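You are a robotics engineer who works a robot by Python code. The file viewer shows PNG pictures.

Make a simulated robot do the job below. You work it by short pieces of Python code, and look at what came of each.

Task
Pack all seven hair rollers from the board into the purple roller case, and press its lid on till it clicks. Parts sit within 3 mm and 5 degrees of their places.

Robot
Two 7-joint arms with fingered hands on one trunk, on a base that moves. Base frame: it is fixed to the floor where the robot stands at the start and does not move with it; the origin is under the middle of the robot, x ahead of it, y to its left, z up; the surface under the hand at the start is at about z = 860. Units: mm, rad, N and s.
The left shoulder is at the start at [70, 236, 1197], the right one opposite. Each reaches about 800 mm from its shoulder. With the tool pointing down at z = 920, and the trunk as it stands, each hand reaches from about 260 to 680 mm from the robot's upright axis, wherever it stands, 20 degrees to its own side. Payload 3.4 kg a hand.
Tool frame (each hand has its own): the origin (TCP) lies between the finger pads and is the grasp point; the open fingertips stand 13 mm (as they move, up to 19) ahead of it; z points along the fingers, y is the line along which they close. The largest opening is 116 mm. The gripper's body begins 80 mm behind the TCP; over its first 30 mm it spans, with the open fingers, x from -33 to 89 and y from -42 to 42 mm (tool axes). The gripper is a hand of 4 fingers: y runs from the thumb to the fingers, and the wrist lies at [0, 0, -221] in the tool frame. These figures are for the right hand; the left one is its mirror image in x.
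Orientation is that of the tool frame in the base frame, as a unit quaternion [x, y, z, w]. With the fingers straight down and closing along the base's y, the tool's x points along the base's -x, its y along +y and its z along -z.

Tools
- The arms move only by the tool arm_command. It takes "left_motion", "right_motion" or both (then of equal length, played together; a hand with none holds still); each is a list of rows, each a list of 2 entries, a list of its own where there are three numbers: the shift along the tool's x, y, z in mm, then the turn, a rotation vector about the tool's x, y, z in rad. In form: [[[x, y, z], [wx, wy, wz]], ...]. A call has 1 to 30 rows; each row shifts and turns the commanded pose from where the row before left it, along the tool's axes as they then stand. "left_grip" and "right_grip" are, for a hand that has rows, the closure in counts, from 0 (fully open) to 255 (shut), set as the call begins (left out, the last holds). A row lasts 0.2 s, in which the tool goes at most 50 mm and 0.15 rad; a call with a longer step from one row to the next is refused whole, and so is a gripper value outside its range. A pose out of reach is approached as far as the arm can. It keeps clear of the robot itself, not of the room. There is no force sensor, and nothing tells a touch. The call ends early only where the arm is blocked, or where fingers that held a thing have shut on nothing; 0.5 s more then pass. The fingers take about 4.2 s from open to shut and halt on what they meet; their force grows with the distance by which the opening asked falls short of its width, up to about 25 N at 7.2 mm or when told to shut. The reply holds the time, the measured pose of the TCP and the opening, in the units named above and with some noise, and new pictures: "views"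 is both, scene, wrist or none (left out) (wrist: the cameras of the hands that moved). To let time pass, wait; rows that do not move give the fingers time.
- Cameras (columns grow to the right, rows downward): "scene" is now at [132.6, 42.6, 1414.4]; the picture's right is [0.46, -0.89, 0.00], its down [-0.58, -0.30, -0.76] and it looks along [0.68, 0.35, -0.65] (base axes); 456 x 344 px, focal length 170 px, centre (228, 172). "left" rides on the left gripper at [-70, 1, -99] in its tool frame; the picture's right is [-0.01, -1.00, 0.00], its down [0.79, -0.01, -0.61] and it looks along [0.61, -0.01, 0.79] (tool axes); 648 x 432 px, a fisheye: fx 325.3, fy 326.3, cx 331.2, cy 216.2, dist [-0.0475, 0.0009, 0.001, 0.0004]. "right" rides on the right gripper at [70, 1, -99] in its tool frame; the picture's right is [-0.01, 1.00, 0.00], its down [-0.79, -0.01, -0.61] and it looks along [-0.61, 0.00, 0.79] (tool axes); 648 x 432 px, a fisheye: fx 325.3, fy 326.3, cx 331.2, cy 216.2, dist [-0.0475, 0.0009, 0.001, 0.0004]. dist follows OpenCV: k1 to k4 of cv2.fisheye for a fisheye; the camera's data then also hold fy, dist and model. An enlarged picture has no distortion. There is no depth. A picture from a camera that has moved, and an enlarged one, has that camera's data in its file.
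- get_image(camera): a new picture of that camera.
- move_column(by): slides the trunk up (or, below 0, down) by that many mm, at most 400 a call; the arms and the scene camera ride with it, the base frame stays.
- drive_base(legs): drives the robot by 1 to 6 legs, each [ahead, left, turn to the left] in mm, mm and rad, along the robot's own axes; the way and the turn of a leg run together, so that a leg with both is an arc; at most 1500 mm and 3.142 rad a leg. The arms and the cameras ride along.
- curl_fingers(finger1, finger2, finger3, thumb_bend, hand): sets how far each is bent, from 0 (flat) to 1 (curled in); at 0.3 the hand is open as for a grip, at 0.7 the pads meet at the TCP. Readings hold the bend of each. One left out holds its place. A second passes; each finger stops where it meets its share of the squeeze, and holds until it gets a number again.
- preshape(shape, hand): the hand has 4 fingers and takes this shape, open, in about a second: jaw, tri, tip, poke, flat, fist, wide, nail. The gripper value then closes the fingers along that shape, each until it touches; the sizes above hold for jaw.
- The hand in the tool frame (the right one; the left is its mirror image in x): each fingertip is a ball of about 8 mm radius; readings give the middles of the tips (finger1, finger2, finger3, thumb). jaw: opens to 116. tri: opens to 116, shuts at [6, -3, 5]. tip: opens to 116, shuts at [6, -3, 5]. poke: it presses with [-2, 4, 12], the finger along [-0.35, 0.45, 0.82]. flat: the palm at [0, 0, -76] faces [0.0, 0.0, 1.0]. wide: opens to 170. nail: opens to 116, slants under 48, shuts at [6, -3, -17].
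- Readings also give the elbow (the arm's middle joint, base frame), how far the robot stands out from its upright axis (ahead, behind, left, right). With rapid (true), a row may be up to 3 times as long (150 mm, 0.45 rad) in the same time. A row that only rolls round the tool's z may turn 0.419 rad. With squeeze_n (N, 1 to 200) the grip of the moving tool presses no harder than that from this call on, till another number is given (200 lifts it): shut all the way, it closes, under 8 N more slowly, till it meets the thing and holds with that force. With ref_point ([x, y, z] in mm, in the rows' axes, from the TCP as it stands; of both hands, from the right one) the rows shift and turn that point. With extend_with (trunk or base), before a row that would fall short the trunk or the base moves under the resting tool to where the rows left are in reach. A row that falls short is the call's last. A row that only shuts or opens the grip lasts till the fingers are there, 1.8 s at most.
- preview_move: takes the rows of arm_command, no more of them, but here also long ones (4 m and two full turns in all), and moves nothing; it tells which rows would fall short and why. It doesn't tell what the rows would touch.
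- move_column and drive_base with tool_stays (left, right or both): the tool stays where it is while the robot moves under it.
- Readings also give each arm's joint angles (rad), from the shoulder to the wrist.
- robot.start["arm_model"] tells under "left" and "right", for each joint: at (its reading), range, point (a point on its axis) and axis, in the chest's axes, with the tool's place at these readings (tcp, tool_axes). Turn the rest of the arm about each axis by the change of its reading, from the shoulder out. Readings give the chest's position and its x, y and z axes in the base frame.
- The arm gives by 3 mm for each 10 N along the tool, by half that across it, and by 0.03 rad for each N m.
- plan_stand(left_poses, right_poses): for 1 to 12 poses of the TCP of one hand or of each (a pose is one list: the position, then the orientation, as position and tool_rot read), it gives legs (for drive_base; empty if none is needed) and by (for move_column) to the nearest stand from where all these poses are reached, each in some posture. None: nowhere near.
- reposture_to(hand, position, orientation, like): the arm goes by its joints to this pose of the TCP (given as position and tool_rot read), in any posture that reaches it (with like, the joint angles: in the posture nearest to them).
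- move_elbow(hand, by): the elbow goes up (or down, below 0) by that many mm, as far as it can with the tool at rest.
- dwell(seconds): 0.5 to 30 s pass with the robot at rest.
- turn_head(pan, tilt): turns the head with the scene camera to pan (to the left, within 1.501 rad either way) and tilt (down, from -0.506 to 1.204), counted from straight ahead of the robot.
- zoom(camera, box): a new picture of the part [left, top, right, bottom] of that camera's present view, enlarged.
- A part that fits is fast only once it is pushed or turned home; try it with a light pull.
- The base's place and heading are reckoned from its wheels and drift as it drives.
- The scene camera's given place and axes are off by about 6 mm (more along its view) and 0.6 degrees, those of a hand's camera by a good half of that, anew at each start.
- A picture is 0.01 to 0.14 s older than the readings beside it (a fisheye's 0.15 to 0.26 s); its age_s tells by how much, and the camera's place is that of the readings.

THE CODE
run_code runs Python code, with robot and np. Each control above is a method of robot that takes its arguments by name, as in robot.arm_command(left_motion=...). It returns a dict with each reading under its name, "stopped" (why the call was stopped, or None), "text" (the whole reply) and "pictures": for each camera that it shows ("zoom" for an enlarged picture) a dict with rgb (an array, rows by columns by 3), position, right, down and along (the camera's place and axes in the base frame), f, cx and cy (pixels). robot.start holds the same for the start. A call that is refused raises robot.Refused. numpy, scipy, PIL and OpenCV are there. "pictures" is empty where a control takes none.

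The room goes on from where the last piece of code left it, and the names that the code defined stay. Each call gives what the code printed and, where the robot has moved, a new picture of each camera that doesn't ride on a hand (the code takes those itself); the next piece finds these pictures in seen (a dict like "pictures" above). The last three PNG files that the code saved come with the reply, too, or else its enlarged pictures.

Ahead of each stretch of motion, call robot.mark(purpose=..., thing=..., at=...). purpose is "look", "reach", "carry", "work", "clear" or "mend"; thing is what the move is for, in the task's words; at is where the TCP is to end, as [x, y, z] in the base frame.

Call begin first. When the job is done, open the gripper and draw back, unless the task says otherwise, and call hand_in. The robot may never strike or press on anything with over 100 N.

Request:
begin()

```text
The code runs in /workdir/runs/start0.
clock: 0.0
left_position: [369.6, 413.7, 1202.5]
left_tool_rot: [0.0, 1.0, 0.0, 0.0]
left_finger_gap: 115.9
left_shape: jaw
left_bend: [0.3, 0.3, 0.3, 0.3]
left_fingertips: [[-19.2, 66.0, 4.5], [18.6, 65.8, 4.7], [18.9, -66.5, 4.7], [-18.8, -64.9, 5.8]]
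left_joint angles: [0.168, 2.232, 0.093, 1.756, -0.873, 1.693, -1.367]
left_elbow: [69.3, 450.9, 1368.8]
right_position: [468.4, -47.7, 1211.7]
right_tool_rot: [-0.001, 1.0, -0.001, -0.001]
right_finger_gap: 115.9
right_shape: jaw
right_bend: [0.3, 0.3, 0.3, 0.3]
right_fingertips: [[18.8, 65.4, 4.5], [-18.7, 66.0, 5.4], [-18.7, -65.4, 3.8], [18.7, -66.5, 4.9]]
right_joint angles: [2.395, 0.23, -2.0, 1.278, -0.761, 1.651, 2.473]
right_elbow: [264.2, -272.9, 1390.5]
trunk travel left (down, up): [-704.0, 236.0]
robot x, y, heading: [-3.8, -0.4, 0.005]
stands out: [519.0, 263.0, 523.0, 346.0]
chest position: [3.4, 2.2, 1197.7]
chest axes: [[1.0, 0.0, -0.0022], [0.0, 1.0, -0.0012], [0.0022, 0.0012, 1.0]]
head pan, tilt: [0.473, 0.702]
at 0 s; pictures: scene
```

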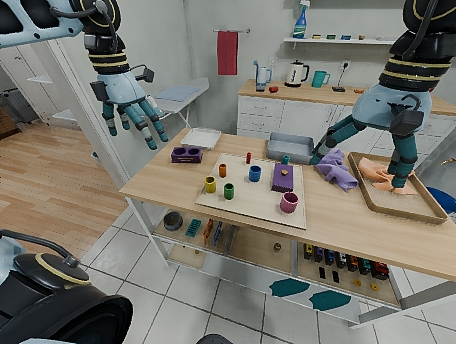

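```python
print(robot.start.keys())
print(robot.start['arm_model'])
z1=robot.zoom(camera='scene',box=[160,125,320,235])
p=z1['pictures']['zoom']; print({k:v for k,v in p.items() if k!='rgb'}, p['rgb'].shape)
z2=robot.zoom(camera='scene',box=[162,135,222,175])
z3=robot.zoom(camera='scene',box=[255,150,315,215])
```

```text
dict_keys(['stopped', 'text', 'clock', 'left_position', 'left_tool_rot', 'left_finger_gap', 'left_shape', 'left_bend', 'left_fingertips', 'left_joint angles', 'left_elbow', 'right_position', 'right_tool_rot', 'right_finger_gap', 'right_shape', 'right_bend', 'right_fingertips', 'right_joint angles', 'right_elbow', 'trunk travel left (down, up)', 'robot x, y, heading', 'stands out', 'chest position', 'chest axes', 'head pan, tilt', 'pictures', 'arm_model'])
{'left': {'at': [0.16755, 2.2321, 0.09338, 1.75528, -0.87197, 1.69297, -1.36677], 'range': [[-1.15192, 2.96706], [-0.40143, 2.56563], [-2.56563, 2.56563], [0.03491, 2.51327], [-2.86234, 2.86234], [-2.00713, 2.00713], [-3.00197, 3.00197]], 'point': [[67.4, 167.7, 0.4], [67.4, 234.6, 0.5], [58.9, 299.3, 50.3], [66.8, 448.6, 173.2], [163.3, 451.0, 203.8], [363.8, 409.5, 229.6], [364.1, 409.6, 174.6]], 'axis': [[0.0, -1.0, -0.0012], [0.9856, -0.0002, 0.1689], [0.1037, -0.7885, -0.6062], [0.2246, 0.6124, -0.758], [-0.9715, 0.2011, -0.1253], [0.2024, 0.9793, 0.0024], [-0.0039, -0.0017, 1.0]], 'slides': [False, False, False, False, False, False, False], 'tcp': [364.7, 409.8, 8.2], 'tool_axes': [[-1.0, -0.0002, -0.0039], [-0.0002, 1.0, 0.0017], [0.0039, 0.0017, -1.0]]}, 'right': {'at': [2.39477, 0.22969, -2.00085, 1.27845, -0.76131, 1.65021, 2.47243], 'range': [[-1.15192, 2.96706], [-0.40143, 2.56563], [-2.56563, 2.56563], [0.03491, 2.51327], [-2.86234, 2.86234], [-2.00713, 2.00713], [-3.00197, 3.00197]], 'point':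 [[67.4, -170.7, 0.0], [67.4, -237.6, -0.1], [121.5, -256.3, 58.7], [260.7, -274.7, 192.0], [335.1, -212.4, 220.7], [462.7, -51.0, 237.8], [462.9, -51.0, 182.8]], 'axis': [[0.0, -1.0, -0.0012], [0.7354, 0.0008, -0.6777], [0.6599, -0.2286, 0.7158], [-0.604, 0.4052, 0.6863], [0.6181, 0.7818, 0.0825], [-0.7843, 0.6203, -0.0017], [0.0033, 0.0014, -1.0]], 'slides': [False, False, False, False, False, False, False], 'tcp': [463.4, -50.7, 16.3], 'tool_axes': [[-1.0, 0.0, -0.0033], [0.0, 1.0, 0.0014], [0.0033, 0.0014, -1.0]]}}
{'position': array([ 132.6,   42.6, 1414.4]), 'right': array([ 4.562e-01, -8.899e-01,  1.000e-04]), 'down': array([-0.5756, -0.2952, -0.7626]), 'along': array([ 0.6786,  0.3478, -0.6469]), 'f': 483.9, 'cx': 193.8, 'cy': 149.2, 'age_s': 0.028} (344, 456, 3)
at 0 s; pictures: 002_zoom.png, 003_zoom.png, 004_zoom.png
```

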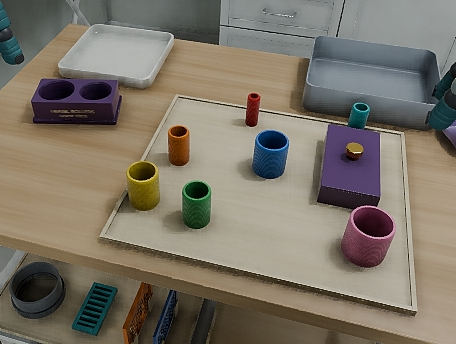

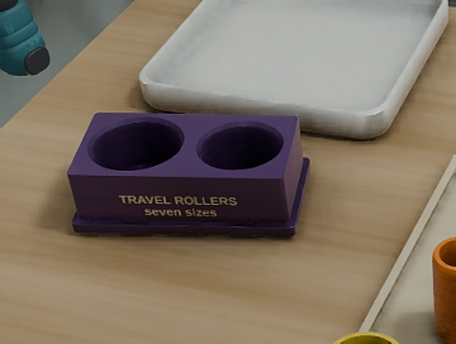

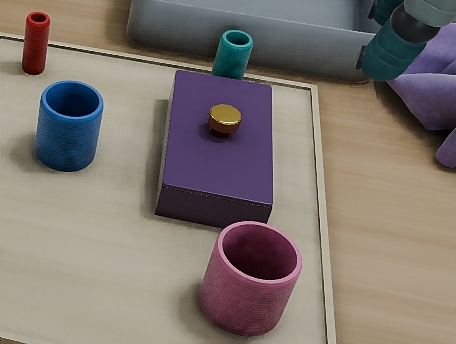

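```python
from PIL import Image, ImageDraw
import cv2, pickle
def save(p,name,scale=1):
    a=p['rgb'] if isinstance(p,dict) else p
    im=Image.fromarray(np.asarray(a).astype(np.uint8))
    if scale!=1: im=im.resize((int(im.width*scale),int(im.height*scale)),Image.BICUBIC)
    im.save(name)
def zoom(cam,box):
    return robot.zoom(camera=cam,box=[float(b) for b in box])['pictures']['zoom']
def zc(cam,u,v,w=76):
    h=w*344/456 if cam=='scene' else w*432/648
    return zoom(cam,[u-w/2,v-h/2,u+w/2,v+h/2])
L0=robot.get_image(camera='left')['pictures']['left']
R0=robot.get_image(camera='right')['pictures']['right']
print({k:v for k,v in L0.items() if k!='rgb'})
print({k:v for k,v in R0.items() if k!='rgb'})
save(L0,'L0.png',1.6);save(R0,'R0.png',1.6)
```

```text
{'position': array([ 440.8,  412.7, 1302.6]), 'right': array([ 9.7e-03, -1.0e+00, -5.0e-04]), 'down': array([-0.795 , -0.008 ,  0.6065]), 'along': array([-0.6065, -0.0055, -0.7951]), 'f': 325.3, 'cx': 331.2, 'cy': 216.2, 'fy': 326.3, 'dist': array([-0.0475,  0.0009,  0.001 ,  0.0004]), 'model': 'fisheye', 'age_s': 0.246}
{'position': array([ 398.7,  -45.8, 1310. ]), 'right': array([ 7.5e-03,  1.0e+00, -7.0e-04]), 'down': array([ 0.7951, -0.0056,  0.6065]), 'along': array([ 0.6064, -0.0051, -0.7951]), 'f': 325.3, 'cx': 331.2, 'cy': 216.2, 'fy': 326.3, 'dist': array([-0.0475,  0.0009,  0.001 ,  0.0004]), 'model': 'fisheye', 'age_s': 0.188}
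at 0 s; pictures: L0.png, R0.png
```

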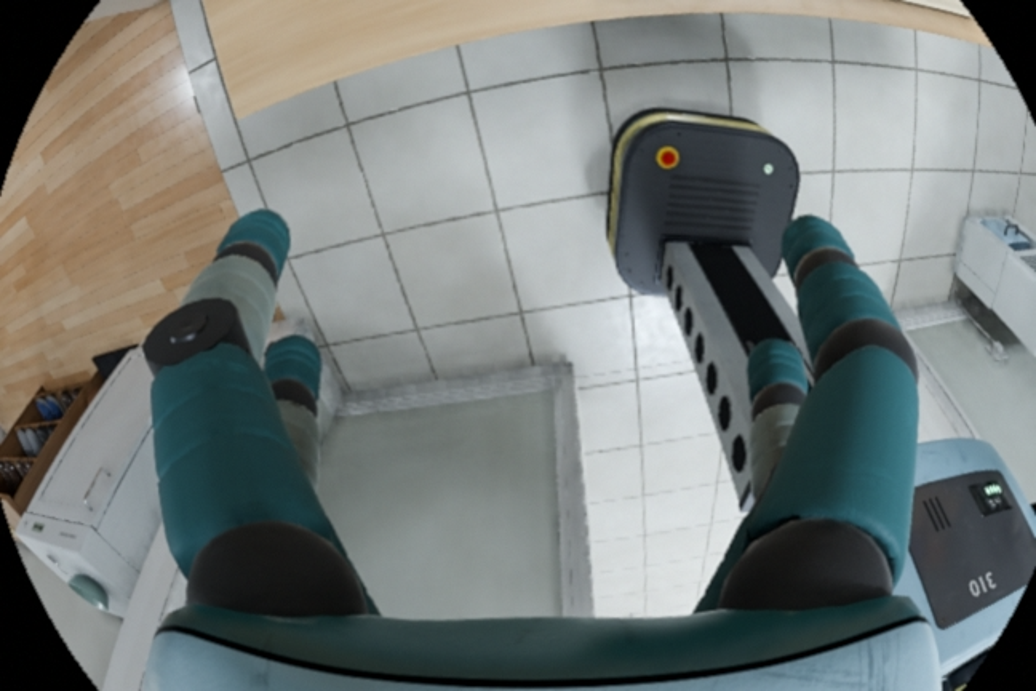

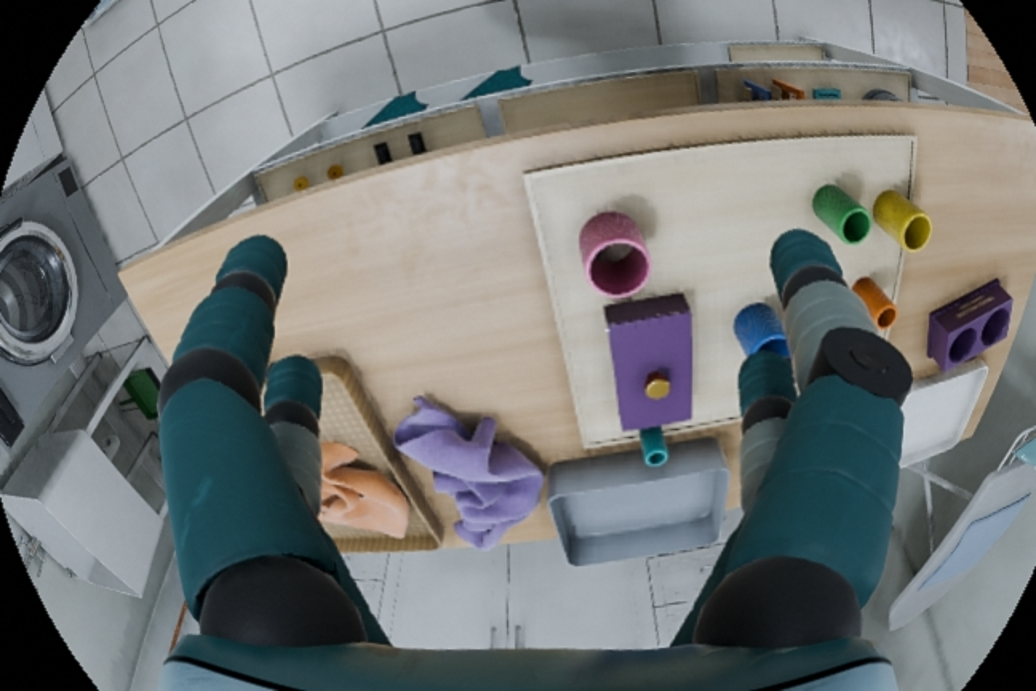

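```python
def ray(p,u,v):
    if p.get('model')=='fisheye':
        K=np.array([[p['f'],0,p['cx']],[0,p['fy'],p['cy']],[0,0,1.]])
        x,y=cv2.fisheye.undistortPoints(np.array([[[u,v]]],float),K,np.array(p['dist'],float))[0,0]
    else:
        x=(u-p['cx'])/p['f'];y=(v-p['cy'])/p.get('fy',p['f'])
    d=np.array(p['along'])+x*np.array(p['right'])+y*np.array(p['down'])
    return np.array(p['position'],float),d/np.linalg.norm(d)
def onz(p,u,v,z):
    o,d=ray(p,u,v);return o+d*(z-o[2])/d[2]
def proj(p,P):
    P=np.atleast_2d(np.array(P,float));Q=P-np.array(p['position'])
    X=Q@np.array(p['right']);Y=Q@np.array(p['down']);Z=Q@np.array(p['along'])
    if p.get('model')=='fisheye':
        r=np.hypot(X,Y)+1e-9;th=np.arctan2(r,Z);k=p['dist']
        td=th*(1+k[0]*th**2+k[1]*th**4+k[2]*th**6+k[3]*th**8)
        return np.c_[p['cx']+p['f']*td*X/r,p['cy']+p['fy']*td*Y/r]
    return np.c_[p['cx']+p['f']*X/Z,p['cy']+p.get('fy',p['f'])*Y/Z]
def tri(obs):
    A=np.zeros((3,3));b=np.zeros(3);R=[]
    for p,u,v in obs:
        o,d=ray(p,u,v);M=np.eye(3)-np.outer(d,d);A+=M;b+=M@o;R.append((M,o))
    X=np.linalg.solve(A,b)
    return X,[float(np.linalg.norm(M@(X-o))) for M,o in R]
S0=robot.get_image(camera='scene')['pictures']['scene']
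spx=dict(pink=(289,202),blue=(255,173),yellow=(210,184),green=(229,191),orange=(222,170),red=(249,158),teal=(286,161),lid=(283,177),case=(187,155))
rpx=dict(pink=(615,254),blue=(760,332),yellow=(903,221),green=(841,215),orange=(873,302),teal=(654,447),lid=(650,365),case=(969,325))
ZS={k:zc('scene',*v,w=56) for k,v in spx.items()}
ZR={k:zc('right',v[0]/1.6,v[1]/1.6,w=80 if k!='lid' else 150) for k,v in rpx.items()}
for k in ['pink','case']:
    print({a:v for a,v in ZS[k].items() if a!='rgb'},ZS[k]['rgb'].shape)
    print({a:v for a,v in ZR[k].items() if a!='rgb'},ZR[k]['rgb'].shape)
def mosaic(ims,n):
    ims=[i['rgb'] if isinstance(i,dict) else i for i in ims]
    h=max(i.shape[0] for i in ims);w=max(i.shape[1] for i in ims)
    m=np.zeros((h*((len(ims)+n-1)//n),w*n,3),np.uint8)
    for j,i in enumerate(ims): m[(j//n)*h:(j//n)*h+i.shape[0],(j%n)*w:(j%n)*w+i.shape[1]]=i
    return m
save(mosaic(list(ZS.values()),3),'ms.png');save(mosaic(list(ZR.values()),3),'mr.png')
```

```text
{'position': array([ 132.6,   42.6, 1414.4]), 'right': array([ 4.562e-01, -8.899e-01,  1.000e-04]), 'down': array([-0.5756, -0.2952, -0.7626]), 'along': array([ 0.6786,  0.3478, -0.6469]), 'f': 1382.7, 'cx': -268.7, 'cy': -72.3, 'age_s': 0.028} (344, 456, 3)
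{'position': array([ 398.7,  -45.8, 1310. ]), 'right': array([ 7.5e-03,  1.0e+00, -7.0e-04]), 'down': array([ 0.7951, -0.0056,  0.6065]), 'along': array([ 0.6064, -0.0051, -0.7951]), 'f': 2417.3, 'cx': -92.5, 'cy': 768.8, 'age_s': 0.188} (648, 648, 3)
{'position': array([ 132.6,   42.6, 1414.4]), 'right': array([ 4.562e-01, -8.899e-01,  1.000e-04]), 'down': array([-0.5756, -0.2952, -0.7626]), 'along': array([ 0.6786,  0.3478, -0.6469]), 'f': 1382.7, 'cx': 561.9, 'cy': 310.4, 'age_s': 0.028} (344, 456, 3)
{'position': array([ 398.7,  -45.8, 1310. ]), 'right': array([ 7.5e-03,  1.0e+00, -7.0e-04]), 'down': array([ 0.7951, -0.0056,  0.6065]), 'along': array([ 0.6064, -0.0051, -0.7951]), 'f': 912.2, 'cx': -832.8, 'cy': 385.4, 'age_s': 0.188} (648, 648, 3)
at 0 s; pictures: ms.png, mr.png
```

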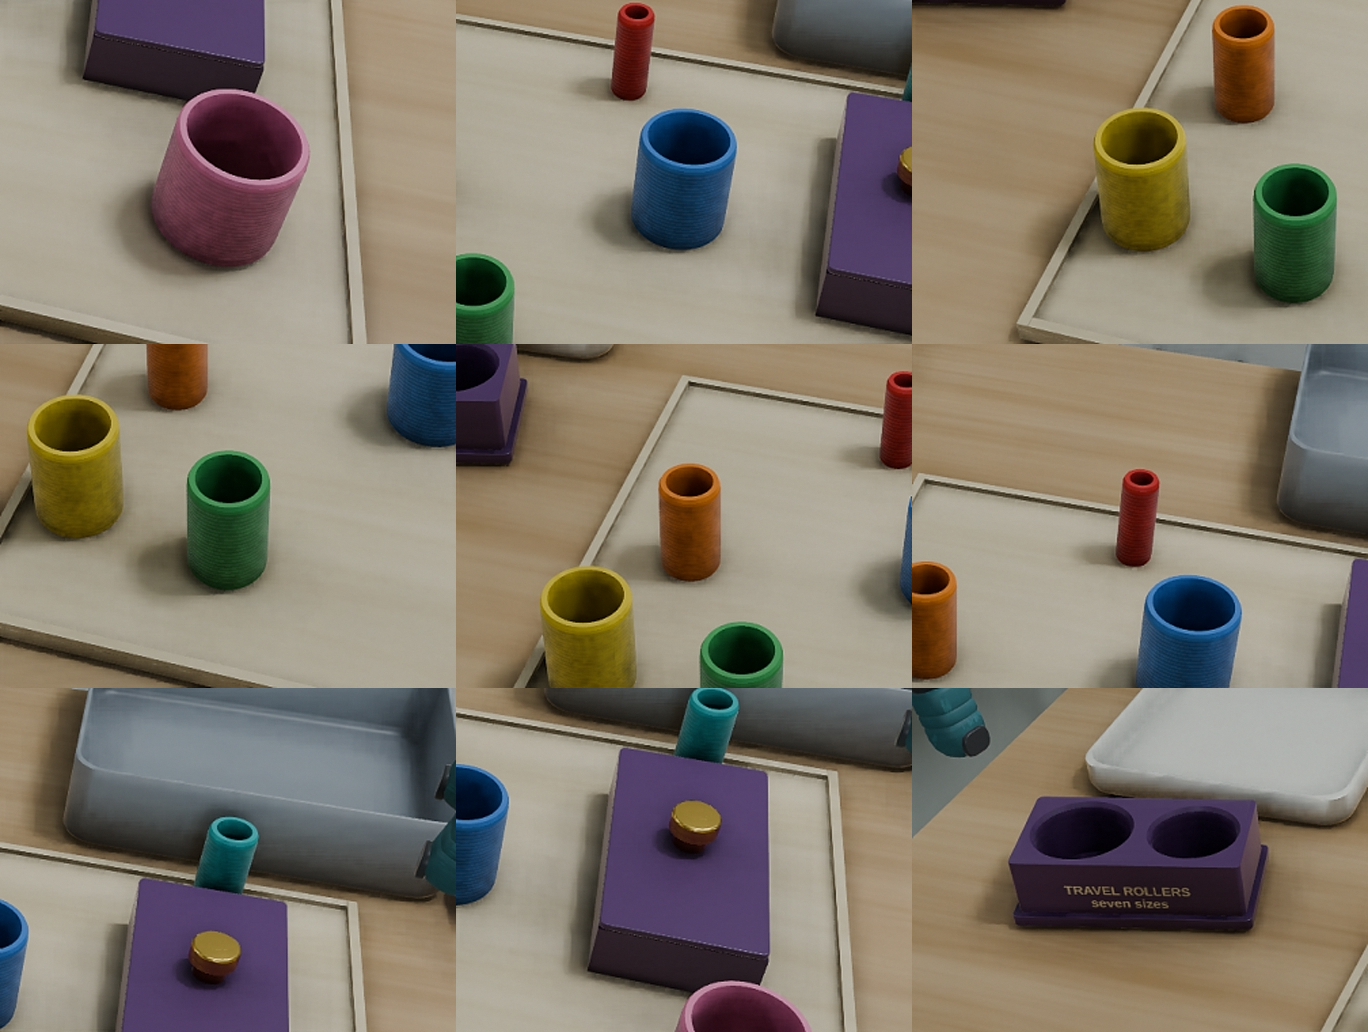

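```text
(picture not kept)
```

```python
sp=dict(pink=(244,135),blue=(232,138),yellow=(228,139),green=(228,135),orange=(233,138),red=(229,136),teal=(234,143),lid=(239,129))
rp=dict(pink=(332,403),yellow=(328,376),green=(345,381),orange=(345,391),teal=(323,366),lid=(321,379))
s=648/644
for k in rp:
    X,e=tri([(ZS[k],*sp[k]),(ZR[k],rp[k][0]*s,rp[k][1]*s)]);print(k,X.round(1),np.round(e,1))
cs=dict(big=((170,141),(1038-644,1620-1288)),small=((282,145),(877-644,1668-1288)),FL=((97,174),(1149-644,1542-1288)),FR=((331,178),(809-644,1643-1288)),BR=((345,113),(794-644,1734-1288)),BL=((125,109),(1104-644,1649-1288)))
for k,(a,b) in cs.items():
    X,e=tri([(ZS['case'],*a),(ZR['case'],b[0]*s,b[1]*s)]);print(k,X.round(1),np.round(e,1))
ls=dict(FLb=((588-456,971-688),(388,1425-1288)),FLt=((600-456,925-688),(409,1470-1288)),FRt=((769-456,957-688),(192,1510-1288)),BLt=((620-456,748-688),(414,1745-1288)),BRt=((768-456,771-688),(230,1772-1288)),boardBR=((837-456,772-688),(135,1812-1288)))
for k,(a,b) in ls.items():
    X,e=tri([(ZS['lid'],*a),(ZR['lid'],b[0]*s,b[1]*s)]);print(k,X.round(1),np.round(e,1))
```

```text
pink [599.2  25.6 947.2] [1. 1.]
yellow [549.4 337.6 937.9] [4. 4.]
green [552.3 252.  938. ] [3.4 3.4]
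orange [652.5 335.  939. ] [4.7 4.7]
teal [830.5  92.2 952.6] [3.6 3.6]
lid [735.1  79.3 943.7] [2.7 2.7]
big [675.9 600.6 919.3] [8.3 8.3]
small [705.6 535.1 919.9] [7.2 7.2]
FL [630.3 621.5 916.3] [7.5 7.5]
FR [687.1 484.5 921.9] [7.3 7.3]
BR [752.  518.2 922.1] [7.5 7.5]
BL [697.6 657.4 915.4] [7.8 7.8]
FLb [658.  105.1 887.7] [2. 2.]
FLt [656.4 104.2 922.7] [2.4 2.4]
FRt [671.5  24.9 924.5] [1.4 1.4]
BLt [798.9 133.2 925.7] [3.8 3.8]
BRt [805.8  52.7 933.7] [3.2 3.2]
boardBR [861.6  17.  906.9] [3.1 3.1]
at 0 s; pictures: none, as the robot has not moved
```

```python
for k in sp:
    a=onz(ZS[k],*sp[k],925)
    b=onz(ZR[k],rp[k][0]*s,rp[k][1]*s,925) if k in rp else np.zeros(3)
    print(k,a.round(0),b.round(0))
for k,(a,b) in cs.items(): print(k,onz(ZS['case'],*a,912).round(0),onz(ZR['case'],b[0]*s,b[1]*s,912).round(0))
for uv in [(119,191),(300,238),(455,277),(185,128)]: print(uv,onz(S0,*uv,860).round(0))
for uv in [(118,270),(520,135),(800,104),(1020,116)]: print(uv,onz(R0,uv[0]/1.6,uv[1]/1.6,860).round(0))
for uv in [(237,119),(600,21),(980,45)]: print('L',uv,onz(L0,uv[0]/1.6,uv[1]/1.6,860).round(0))
for uv in [(650,110),(700,110),(760,124),(798,180),(608,200)]: print('base',uv,onz(L0,uv[0]/1.6,uv[1]/1.6,150).round(0),onz(L0,uv[0]/1.6,uv[1]/1.6,250).round(0))
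save(zoom('scene',[100,160,456,344]),'a.png',2)
save(zoom('right',[100,0,600,160]),'b.png',1.5)
save(zoom('left',[300,0,600,200]),'c.png',1.5)
```

```text
pink [622.  26. 925.] [611.  29. 925.]
blue [723. 204. 925.] [0. 0. 0.]
yellow [565. 350. 925.] [552. 346. 925.]
green [567. 261. 925.] [555. 258. 925.]
orange [674. 348. 925.] [657. 343. 925.]
red [825. 276. 925.] [0. 0. 0.]
teal [878.  98. 925.] [859. 100. 925.]
lid [763.  83. 925.] [749.  83. 925.]
big [695. 620. 912.] [673. 598. 912.]
small [725. 552. 912.] [704. 535. 912.]
FL [644. 637. 912.] [626. 615. 912.]
FR [708. 502. 912.] [687. 487. 912.]
BR [776. 537. 912.] [752. 521. 912.]
BL [712. 673. 912.] [692. 649. 912.]
(119, 191) [376. 713. 860.]
(300, 238) [514. -42. 860.]
(455, 277) [ 595. -465.  860.]
(185, 128) [1011.  844.  860.]
(118, 270) [ 616. -578.  860.]
(520, 135) [511. -56. 860.]
(800, 104) [459. 207. 860.]
(1020, 116) [385. 568. 860.]
L (237, 119) [370. 690. 860.]
L (600, 21) [436. 356. 860.]
L (980, 45) [523. -82. 860.]
base (650, 110) [227. 142. 150.] [245. 166. 250.]
base (700, 110) [240.  24. 150.] [257.  57. 250.]
base (760, 124) [ 227. -134.  150.] [245. -87. 250.]
base (798, 180) [  96. -271.  150.] [ 126. -211.  250.]
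base (608, 200) [ -3. 224. 150.] [ 36. 240. 250.]
at 0 s; pictures: a.png, b.png, c.png
```

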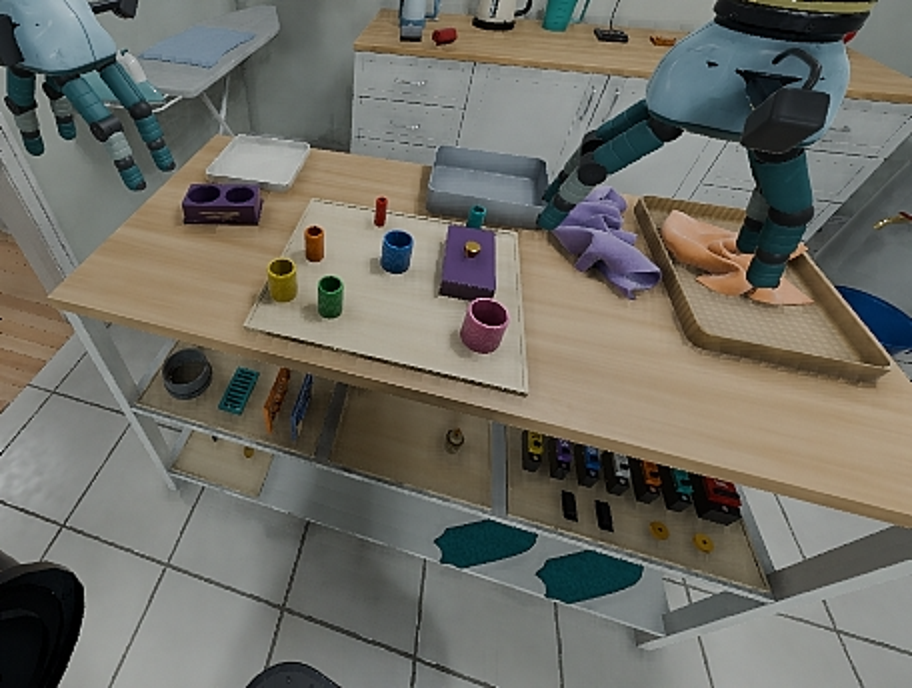

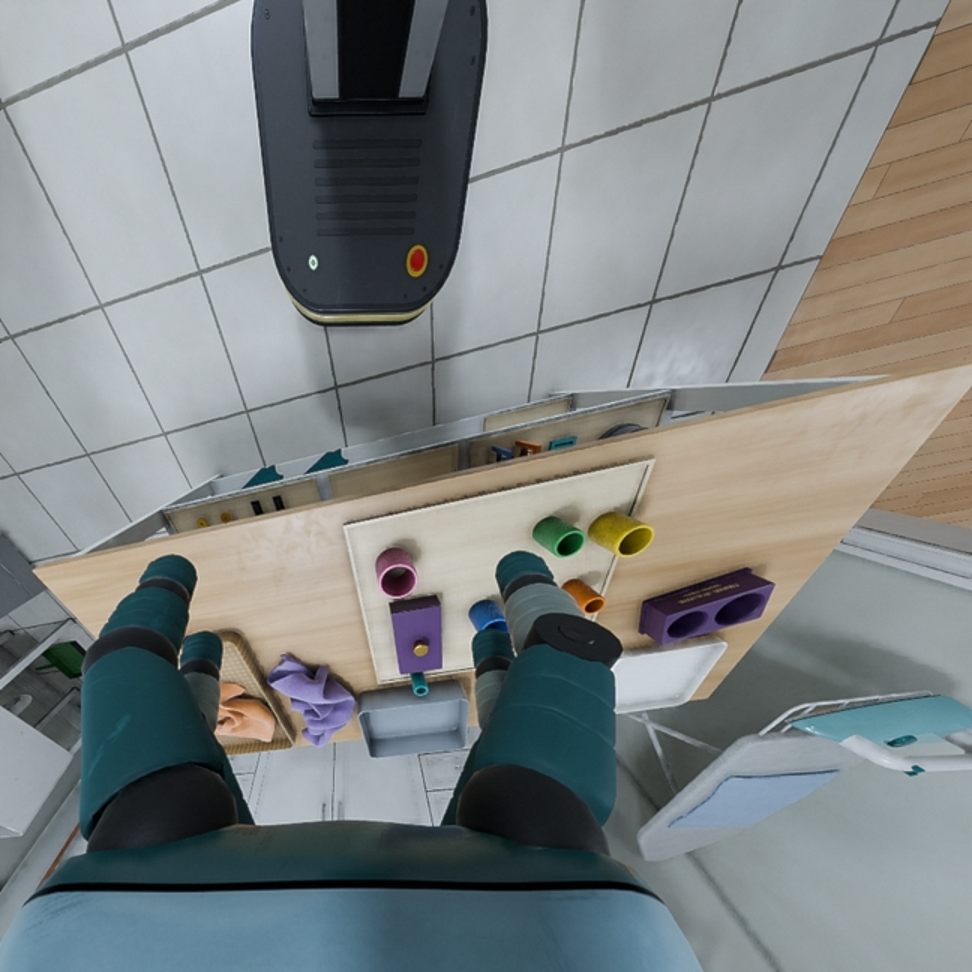

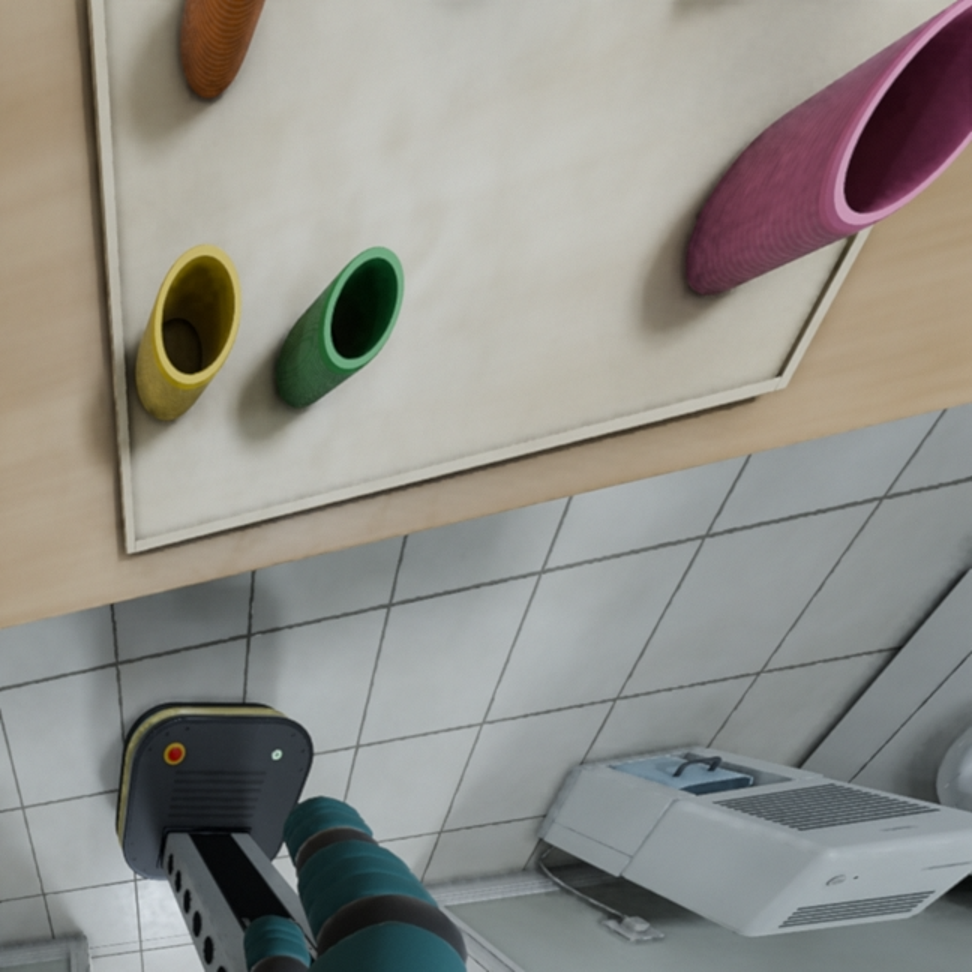

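```python
A=zoom('scene',[120,180,260,290]);B=zoom('scene',[290,235,434,344]);C=zoom('right',[420,10,620,90])
save(A,'a.png',2);save(B,'b.png',2);save(C,'c.png',1.5)
```

```text
at 0 s; pictures: a.png, b.png, c.png
```

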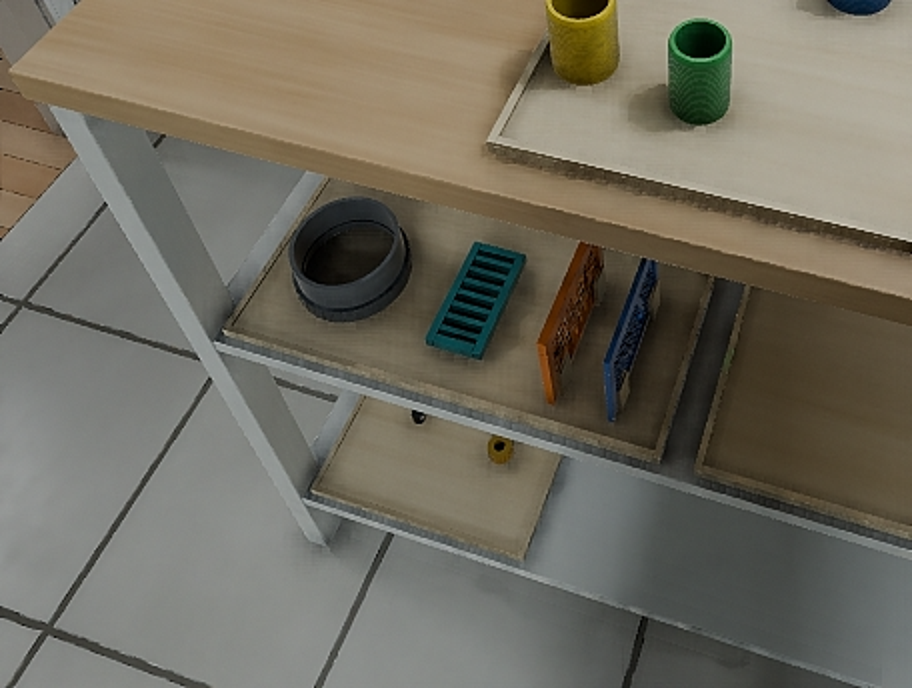

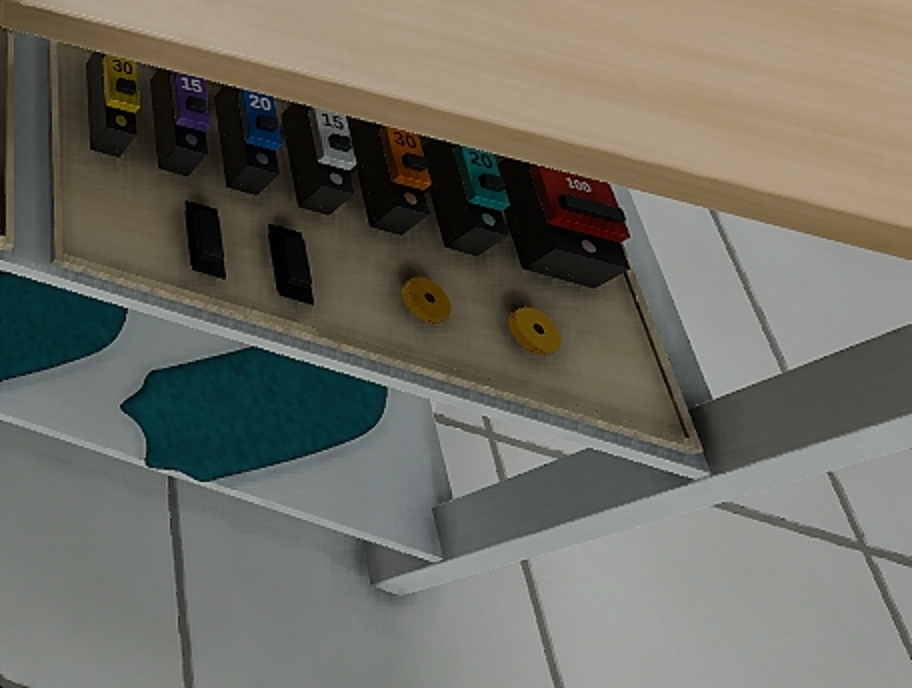

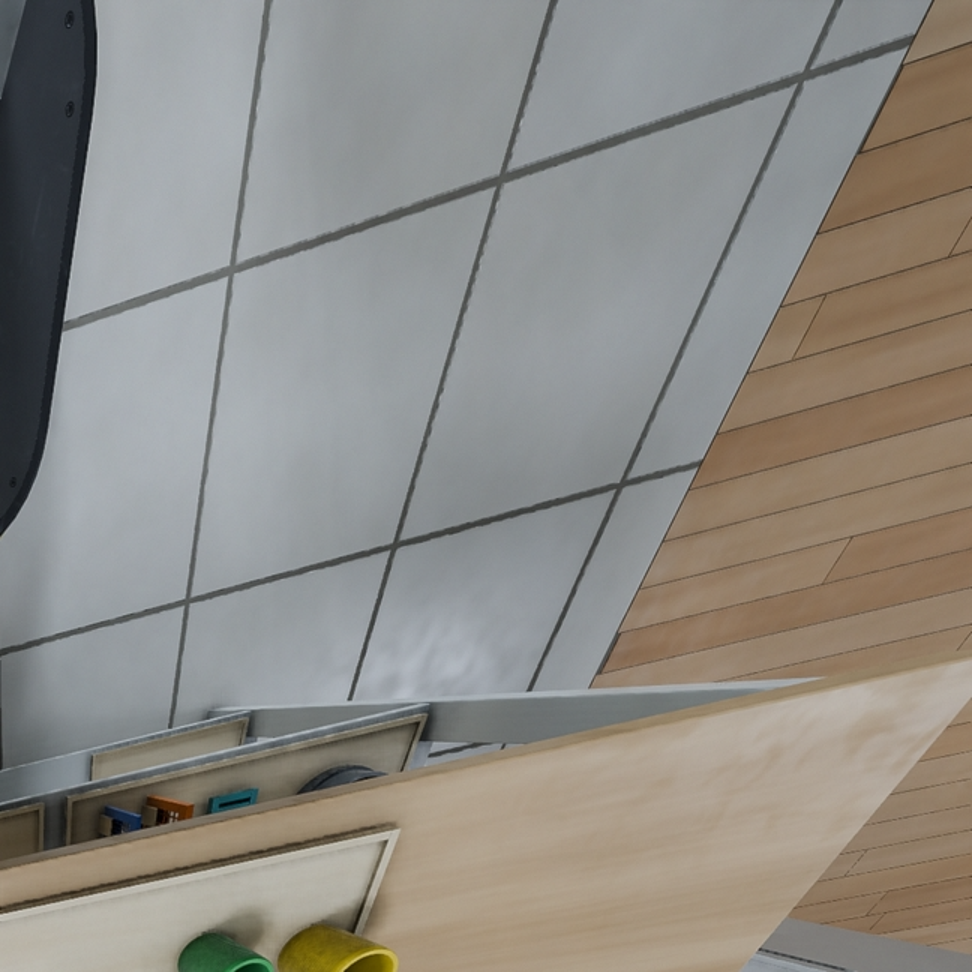

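```python
th=0.19;N=np.array([np.cos(th),np.sin(th),0]);V=np.array([-np.sin(th),np.cos(th),0])
for p,uv in [(A,(322/2,545/2)),(B,(400/2,596/2)),(C,(213/1.5,708/1.5))]:
    X=onz(p,*uv,0);print(X.round(0),X@N,X@V)
X,e=tri([(A,303/2,498/2),(C,251/1.5,711/1.5)]);print(X,e,X@N)
X,e=tri([(A,216/2,343/2),(C,430/1.5,704/1.5)]);print(X,e,X@N)
D=zoom('left',[370,55,510,190]);save(D,'a.png',1.5)
q=[0,1,0,0]
poses=[[611,29,930],[859,100,930],[808,272,930],[555,258,930],[673,598,930],[673,598,1000],[859,100,1000]]
print(robot.plan_stand(left_poses=[p+q for p in poses])['text'])
```

```text
[391. 693.   0.] 515.1098576834065 606.4100427565469
[ 635. -565.    0.] 517.1599492953012 -674.8778389994667
[374. 674.   0.] 494.4136950275074 591.1007011901322
[385.07966706 661.21935341 163.12860559] [9.761885586127526, 9.761885586127452] 503.0270203278946
[384.20697492 661.786231   503.45450605] [6.427233944623716, 6.427233944623857] 502.2770928287796
legs: [[225.0, 0.0, 0.0], [0.0, 0.0, -0.262]]
by: 100.0
at 0 s; pictures: scene, a.png
```

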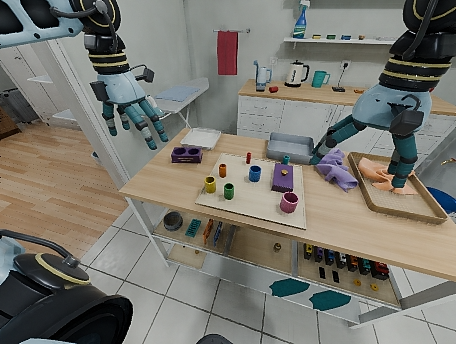

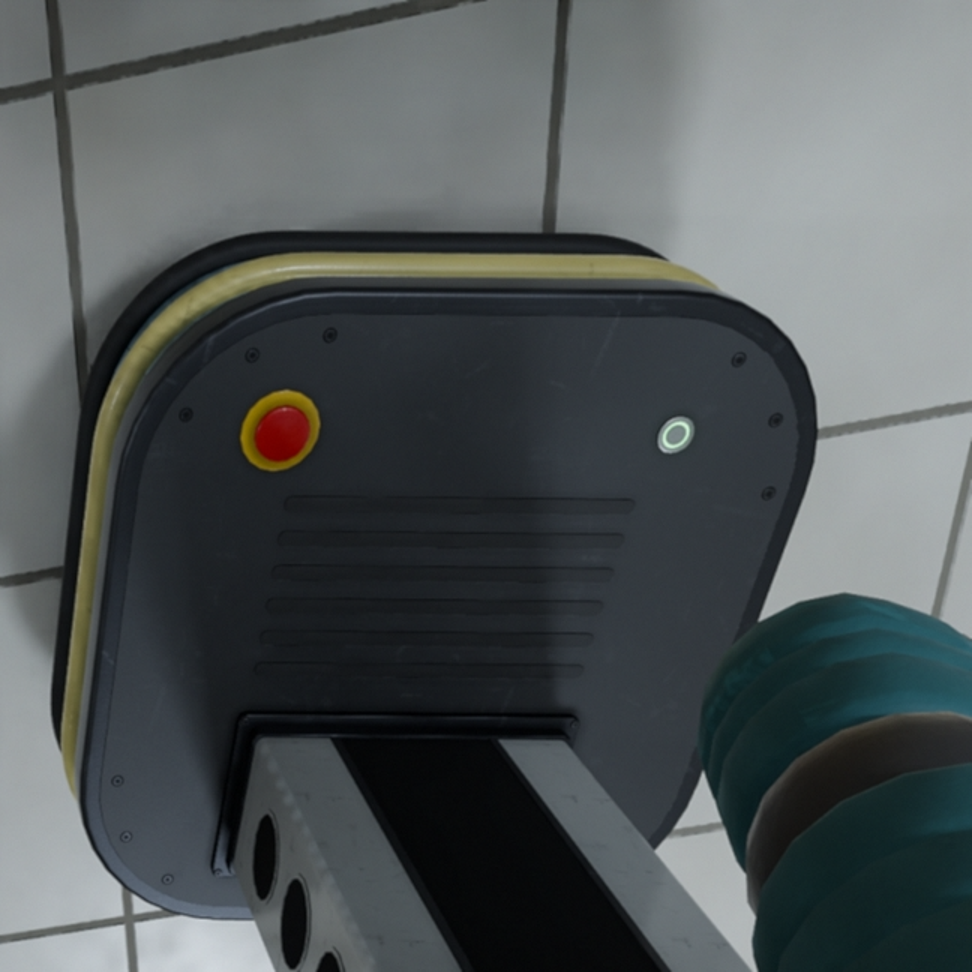

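```python
for uv in [(665,258),(600,234),(400,232),(260,232),(200,248),(140,293),(100,350),(82,420),(52,700)]:
    print(uv,onz(D,uv[0]/1.5,uv[1]/1.5,70).round(0))
from scipy.spatial.transform import Rotation as Rot, Slerp
from scipy.optimize import least_squares
AM=robot.start['arm_model']['left']
def fk(q):
    pts=np.array(AM['point'],float);ax=np.array(AM['axis'],float)
    R=np.eye(3);t=np.zeros(3);out=[]
    for i in range(7):
        out.append(R@pts[i]+t)
        Ri=Rot.from_rotvec(ax[i]/np.linalg.norm(ax[i])*(q[i]-AM['at'][i])).as_matrix()
        ti=pts[i]-Ri@pts[i]
        t=R@ti+t;R=R@Ri
    return R@np.array(AM['tcp'])+t,R@np.array(AM['tool_axes']).T,out
def Rdown(psi):
    x=np.array([np.cos(psi),np.sin(psi),0]);z=np.array([0,0,-1.]);return np.c_[x,np.cross(z,x),z]
lo,hi=np.array(AM['range']).T
def ik(P,R,stand,q0):
    x,y,h,zc_=stand;Rc=Rot.from_euler('z',h).as_matrix()
    Pl=Rc.T@(np.array(P)-[x,y,zc_]);Rl=Rc.T@R
    def f(q):
        p,r,_=fk(q)
        return np.r_[p-Pl,200*Rot.from_matrix(r.T@Rl).as_rotvec(),1.0*((q-(lo+hi)/2)/((hi-lo)/2))**3]
    r=least_squares(f,q0,bounds=(lo,hi));return r.x,np.linalg.norm(r.fun[:6])
d=np.radians
for zc_ in [1197,1260]:
  st=(198,-25,-0.26,zc_);q0=np.array(AM['at']);q0[6]=0.3
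  for k,P,ps in [('pink',(611,29),0),('blue',(710,200),-50),('yel',(552,346),-65),('green',(555,258),-65),('or',(657,343),-65),('red',(808,272),-65),('teal',(859,100),0),('lid',(740,82),11),('big',(673,598),-65)]:
    for z in (925,1010):
        q,e=ik([*P,z],Rdown(d(ps)),st,q0);print(zc_,k,z,q.round(2),round(e,1))
```

```text
(665, 258) [ 207. -175.   70.]
(600, 234) [ 221. -127.   70.]
(400, 232) [221.   8.  70.]
(260, 232) [220. 102.  70.]
(200, 248) [210. 141.  70.]
(140, 293) [181. 178.  70.]
(100, 350) [144. 201.  70.]
(82, 420) [ 97. 208.  70.]
(52, 700) [-118.  208.   70.]
1197 pink 925 [-0.89  2.56  0.64  2.13 -1.27  0.89  3.  ] 0.0
1197 pink 1010 [-0.74  2.44  0.79  2.14 -1.11  1.14  2.92] 0.0
1197 blue 925 [-0.74  2.15  0.35  1.87 -1.25  1.02  1.48] 0.0
1197 blue 1010 [-0.53  2.12  0.39  1.88 -1.16  1.25  1.44] 0.0
1197 yel 925 [ 0.83  2.15 -1.26  2.32 -1.5   1.07  0.91] 0.0
1197 yel 1010 [ 1.06  2.22 -1.12  2.33 -1.33  1.39  0.85] 0.0
1197 green 925 [ 0.58  1.99 -0.94  2.46 -1.58  1.1   1.29] 0.0
1197 green 1010 [ 0.8   2.08 -0.8   2.47 -1.3   1.34  1.19] 0.0
1197 or 925 [ 0.23  1.9  -0.62  1.95 -1.38  1.12  0.89] 0.0
1197 or 1010 [ 0.38  2.01 -0.55  1.96 -1.23  1.31  0.84] 0.0
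1197 red 925 [-0.99  2.28  0.41  1.3  -0.95  1.07  0.75] 0.0
1197 red 1010 [-0.82  2.25  0.46  1.31 -0.99  1.28  0.76] 0.0
1197 teal 925 [-1.15  2.57  0.64  1.23 -0.95  1.01  2.17] 29.2
1197 teal 1010 [-1.15  2.57  0.87  1.07 -1.04  1.32  2.15] 12.8
1197 lid 925 [-1.04  2.48  0.66  1.66 -1.14  1.02  2.7 ] 0.0
1197 lid 1010 [-0.87  2.44  0.72  1.67 -1.06  1.21  2.67] 0.0
1197 big 925 [-0.16  1.71 -0.33  0.91 -1.15  1.28 -0.04] 0.0
1197 big 1010 [-0.12  1.92 -0.47  0.92 -0.92  1.36 -0.09] 0.0
1260 pink 925 [-1.1   2.57  0.65  2.03 -1.4   0.83  3.  ] 9.1
1260 pink 1010 [-0.9   2.47  0.74  2.14 -1.28  1.01  3.  ] 0.0
1260 blue 925 [-0.94  2.23  0.35  1.81 -1.28  0.84  1.5 ] 0.0
1260 blue 1010 [-0.68  2.14  0.36  1.88 -1.24  1.08  1.47] 0.0
1260 yel 925 [ 0.5   2.05 -1.2   2.25 -1.62  0.82  1.01] 0.0
1260 yel 1010 [ 0.92  2.18 -1.25  2.33 -1.46  1.16  0.89] 0.0
1260 green 925 [ 0.27  1.89 -0.87  2.38 -1.79  0.95  1.4 ] 0.0
1260 green 1010 [ 0.66  2.02 -0.93  2.48 -1.51  1.17  1.26] 0.0
1260 or 925 [ 0.06  1.77 -0.58  1.88 -1.52  1.03  0.93] 0.0
1260 or 1010 [ 0.28  1.93 -0.62  1.96 -1.34  1.16  0.88] 0.0
1260 red 925 [-1.15  2.36  0.35  1.23 -0.83  0.91  0.68] 0.0
1260 red 1010 [-0.94  2.27  0.42  1.31 -0.97  1.12  0.75] 0.0
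1260 teal 925 [-1.15  2.57  0.5   1.35 -0.93  0.76  2.19] 51.6
1260 teal 1010 [-1.15  2.57  0.7   1.19 -0.97  1.09  2.16] 23.4
1260 lid 925 [-1.15  2.57  0.58  1.6  -1.13  0.86  2.7 ] 0.1
1260 lid 1010 [-0.99  2.46  0.67  1.67 -1.12  1.07  2.69] 0.0
1260 big 925 [ 0.64  1.5  -1.03  0.81 -1.33  1.25 -0.05] 0.0
1260 big 1010 [-0.15  1.78 -0.4   0.92 -1.05  1.28 -0.06] 0.0
at 0 s; pictures: none, as the robot has not moved
```

```python
for uv in [(172,10),(222,170),(280,325),(205,5),(245,160),(340,400)]:
    X=onz(L0,uv[0]/1.6,uv[1]/1.6,0);print(uv,round(X@N),round(X@V))
AM=robot.start['arm_model']['right'];lo,hi=np.array(AM['range']).T
B0=205*N+315*V;print(B0)
for zc_ in [1197]:
  st=(B0[0],B0[1],0.54,zc_);q0=np.array(AM['at']);q0[6]=1
  for k,P,g in [('pink',(611,29),11),('blue',(710,200),90),('yel',(552,346),100),('green',(555,258),100),('or',(657,343),100),('red',(808,272),60),('teal',(859,100),11),('lid',(740,82),11),('big',(673,598),115),('small',(704,535),115)]:
    for z in (925,1020):
        q,e=ik([*P,z],Rdown(d(g+180)),st,q0);print(zc_,k,z,q.round(2),round(e,1),fk(q)[2][3].round(0))
save(zoom('scene',[0,20,228,192]),'a.png',2)
```

```text
(172, 10) 884 1282
(222, 170) 333 1275
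(280, 325) -230 1309
(205, 5) 837 1163
(245, 160) 335 1183
(340, 400) -586 1225
[141.82031628 348.04740753   0.        ]
1197 pink 925 [ 0.81  2.18 -1.3   2.13 -1.4   1.04  1.88] 0.0 [ -25. -477.   98.]
1197 pink 1020 [ 1.04  2.26 -1.14  2.14 -1.29  1.4   1.85] 0.0 [ -59. -465.   88.]
1197 blue 925 [ 1.13  1.47 -1.26  1.86 -1.65  1.46  0.93] 0.0 [ 121. -507.  -16.]
1197 blue 1020 [ 1.54  1.47 -1.4   1.86 -1.53  1.71  0.93] 0.0 [ 122. -507.    3.]
1197 yel 925 [ 1.46  1.16 -1.64  2.3  -1.72  1.48  1.52] 0.0 [ 202. -477.  -18.]
1197 yel 1020 [ 1.84  1.16 -1.69  2.31 -1.41  1.59  1.51] 0.0 [ 199. -477.   33.]
1197 green 925 [ 0.8   1.54 -1.01  2.45 -1.74  1.46  1.28] 0.0 [ 101. -510.  -12.]
1197 green 1020 [ 1.28  1.55 -1.1   2.45 -1.43  1.69  1.28] 0.0 [ 102. -510.    3.]
1197 or 925 [ 1.48  1.11 -1.63  1.93 -1.65  1.46  1.19] 0.0 [ 213. -470.  -14.]
1197 or 1020 [ 1.82  1.11 -1.72  1.93 -1.44  1.6   1.18] 0.0 [ 211. -470.   31.]
1197 red 925 [ 1.49  1.02 -1.62  1.28 -1.58  1.45  1.32] 0.0 [ 234. -456.  -15.]
1197 red 1020 [ 1.77  1.02 -1.73  1.28 -1.47  1.61  1.32] 0.0 [ 232. -456.   29.]
1197 teal 925 [ 1.43  1.15 -1.53  0.89 -1.56  1.46  1.66] 0.0 [ 204. -476.  -18.]
1197 teal 1020 [ 1.73  1.15 -1.67  0.9  -1.55  1.65  1.66] 0.0 [ 203. -476.   19.]
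1197 lid 925 [-0.06  1.88 -0.37  1.66 -1.28  1.13  1.89] 0.0 [  99. -502.   70.]
1197 lid 1020 [ 0.11  2.01 -0.36  1.66 -1.14  1.31  1.85] 0.0 [  82. -489.  110.]
1197 big 925 [ 1.53  0.11 -1.7   0.85 -1.52  1.45  0.84] 0.0 [ 342. -240.  -15.]
1197 big 1020 [ 1.73  0.11 -1.75  0.86 -1.34  1.56  0.83] 0.0 [ 339. -240.   40.]
1197 small 925 [ 1.55  0.35 -1.72  1.08 -1.51  1.43  0.83] 0.0 [ 334. -306.   -9.]
1197 small 1020 [ 1.77  0.35 -1.78  1.08 -1.34  1.54  0.81] 0.0 [ 330. -305.   47.]
at 0 s; pictures: a.png
```

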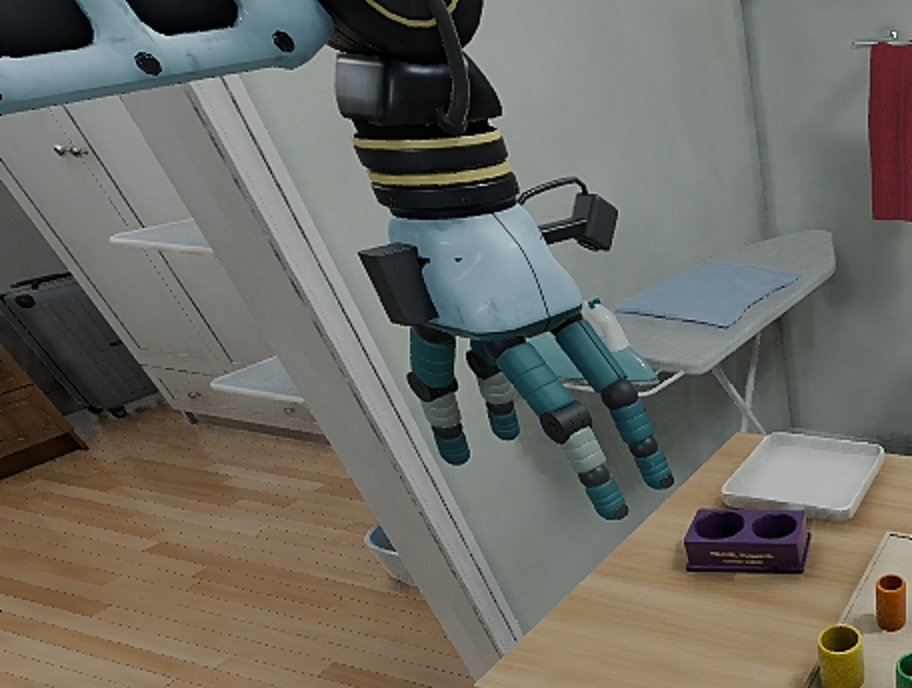

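```python
robot.mark(purpose='reach',thing='hair rollers',at=[568,547,1211])
r=robot.drive_base(legs=[[231,301,0.54]]);print(r['text'])
```

```text
clock: 2.9
left_position: [249.5, 895.1, 1200.9]
left_tool_rot: [-0.269, 0.963, -0.002, -0.001]
left_finger_gap: 115.9
left_shape: jaw
left_bend: [0.3, 0.3, 0.3, 0.3]
left_fingertips: [[-19.2, 66.0, 4.5], [18.6, 65.8, 4.7], [18.9, -66.5, 4.7], [-18.8, -64.9, 5.8]]
left_joint angles: [0.168, 2.231, 0.093, 1.754, -0.871, 1.695, -1.367]
left_elbow: [-27.9, 773.2, 1366.8]
right_position: [572.1, 551.0, 1210.2]
right_tool_rot: [-0.269, 0.963, -0.002, 0.0]
right_finger_gap: 115.9
right_shape: jaw
right_bend: [0.3, 0.3, 0.3, 0.3]
right_fingertips: [[18.8, 65.4, 4.5], [-18.7, 66.0, 5.4], [-18.7, -65.4, 3.8], [18.7, -66.5, 4.9]]
right_joint angles: [2.393, 0.227, -2.002, 1.276, -0.761, 1.653, 2.471]
right_elbow: [512.3, 251.9, 1390.8]
trunk travel left (down, up): [-704.0, 236.0]
robot x, y, heading: [144.2, 346.6, 0.54]
stands out: [520.0, 263.0, 524.0, 344.0]
chest position: [147.2, 354.0, 1196.6]
chest axes: [[0.8568, 0.5156, -0.0029], [-0.5156, 0.8568, -0.0025], [0.0012, 0.0036, 1.0]]
head pan, tilt: [0.473, 0.702]
at 3 s; pictures: scene
```

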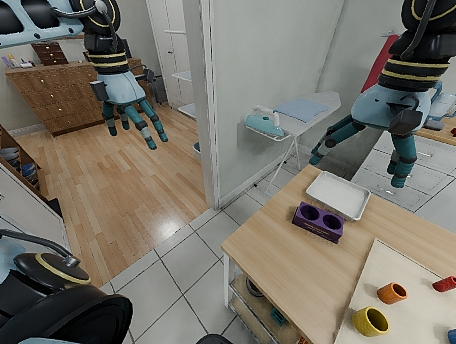

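```python
def cam(name): return robot.get_image(camera=name)['pictures'][name]
def zat(name,P,w,ref=None):
    p=ref if ref is not None else cam(name)
    u,v=proj(p,P)[0]
    if name=='scene':
        h=w*344/456;W,H=456,344
    else:
        h=w;W,H=648,432
    u=np.clip(u,w/2,W-w/2);v=np.clip(v,h/2,H-h/2)
    return zoom(name,[u-w/2,v-h/2,u+w/2,v+h/2])
S1case=zat('scene',[690,566,895],76)
robot.mark(purpose='look',thing='hair rollers and roller case',at=[572,551,1210])
r=robot.turn_head(pan=-0.6,tilt=0.85);last=r
S2=r['pictures']['scene']
R1=cam('right');save(R1,'a.png',1.6)
R1case=zat('right',[690,566,895],170,R1);save(R1case,'b.png',1.5)
S2case=zat('scene',[690,566,895],60,S2);save(S2case,'c.png',2)
for i in range(4):
    p=cam('right');print(p['position'],p['along'],p['right'])
print(robot.get_image(camera='right').keys())
```

```text
[ 513.7  515.5 1310. ] [ 0.5227  0.3053 -0.7959] [-0.5064  0.8623 -0.0018]
[ 513.7  515.5 1310. ] [ 0.5227  0.3053 -0.7959] [-0.5064  0.8623 -0.0018]
[ 513.7  515.5 1310. ] [ 0.5227  0.3053 -0.7959] [-0.5064  0.8623 -0.0018]
[ 513.7  515.5 1310. ] [ 0.5227  0.3053 -0.7959] [-0.5064  0.8623 -0.0018]
dict_keys(['stopped', 'text', 'taken', 'pictures'])
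at 5 s; pictures: scene, a.png, b.png, c.png
```

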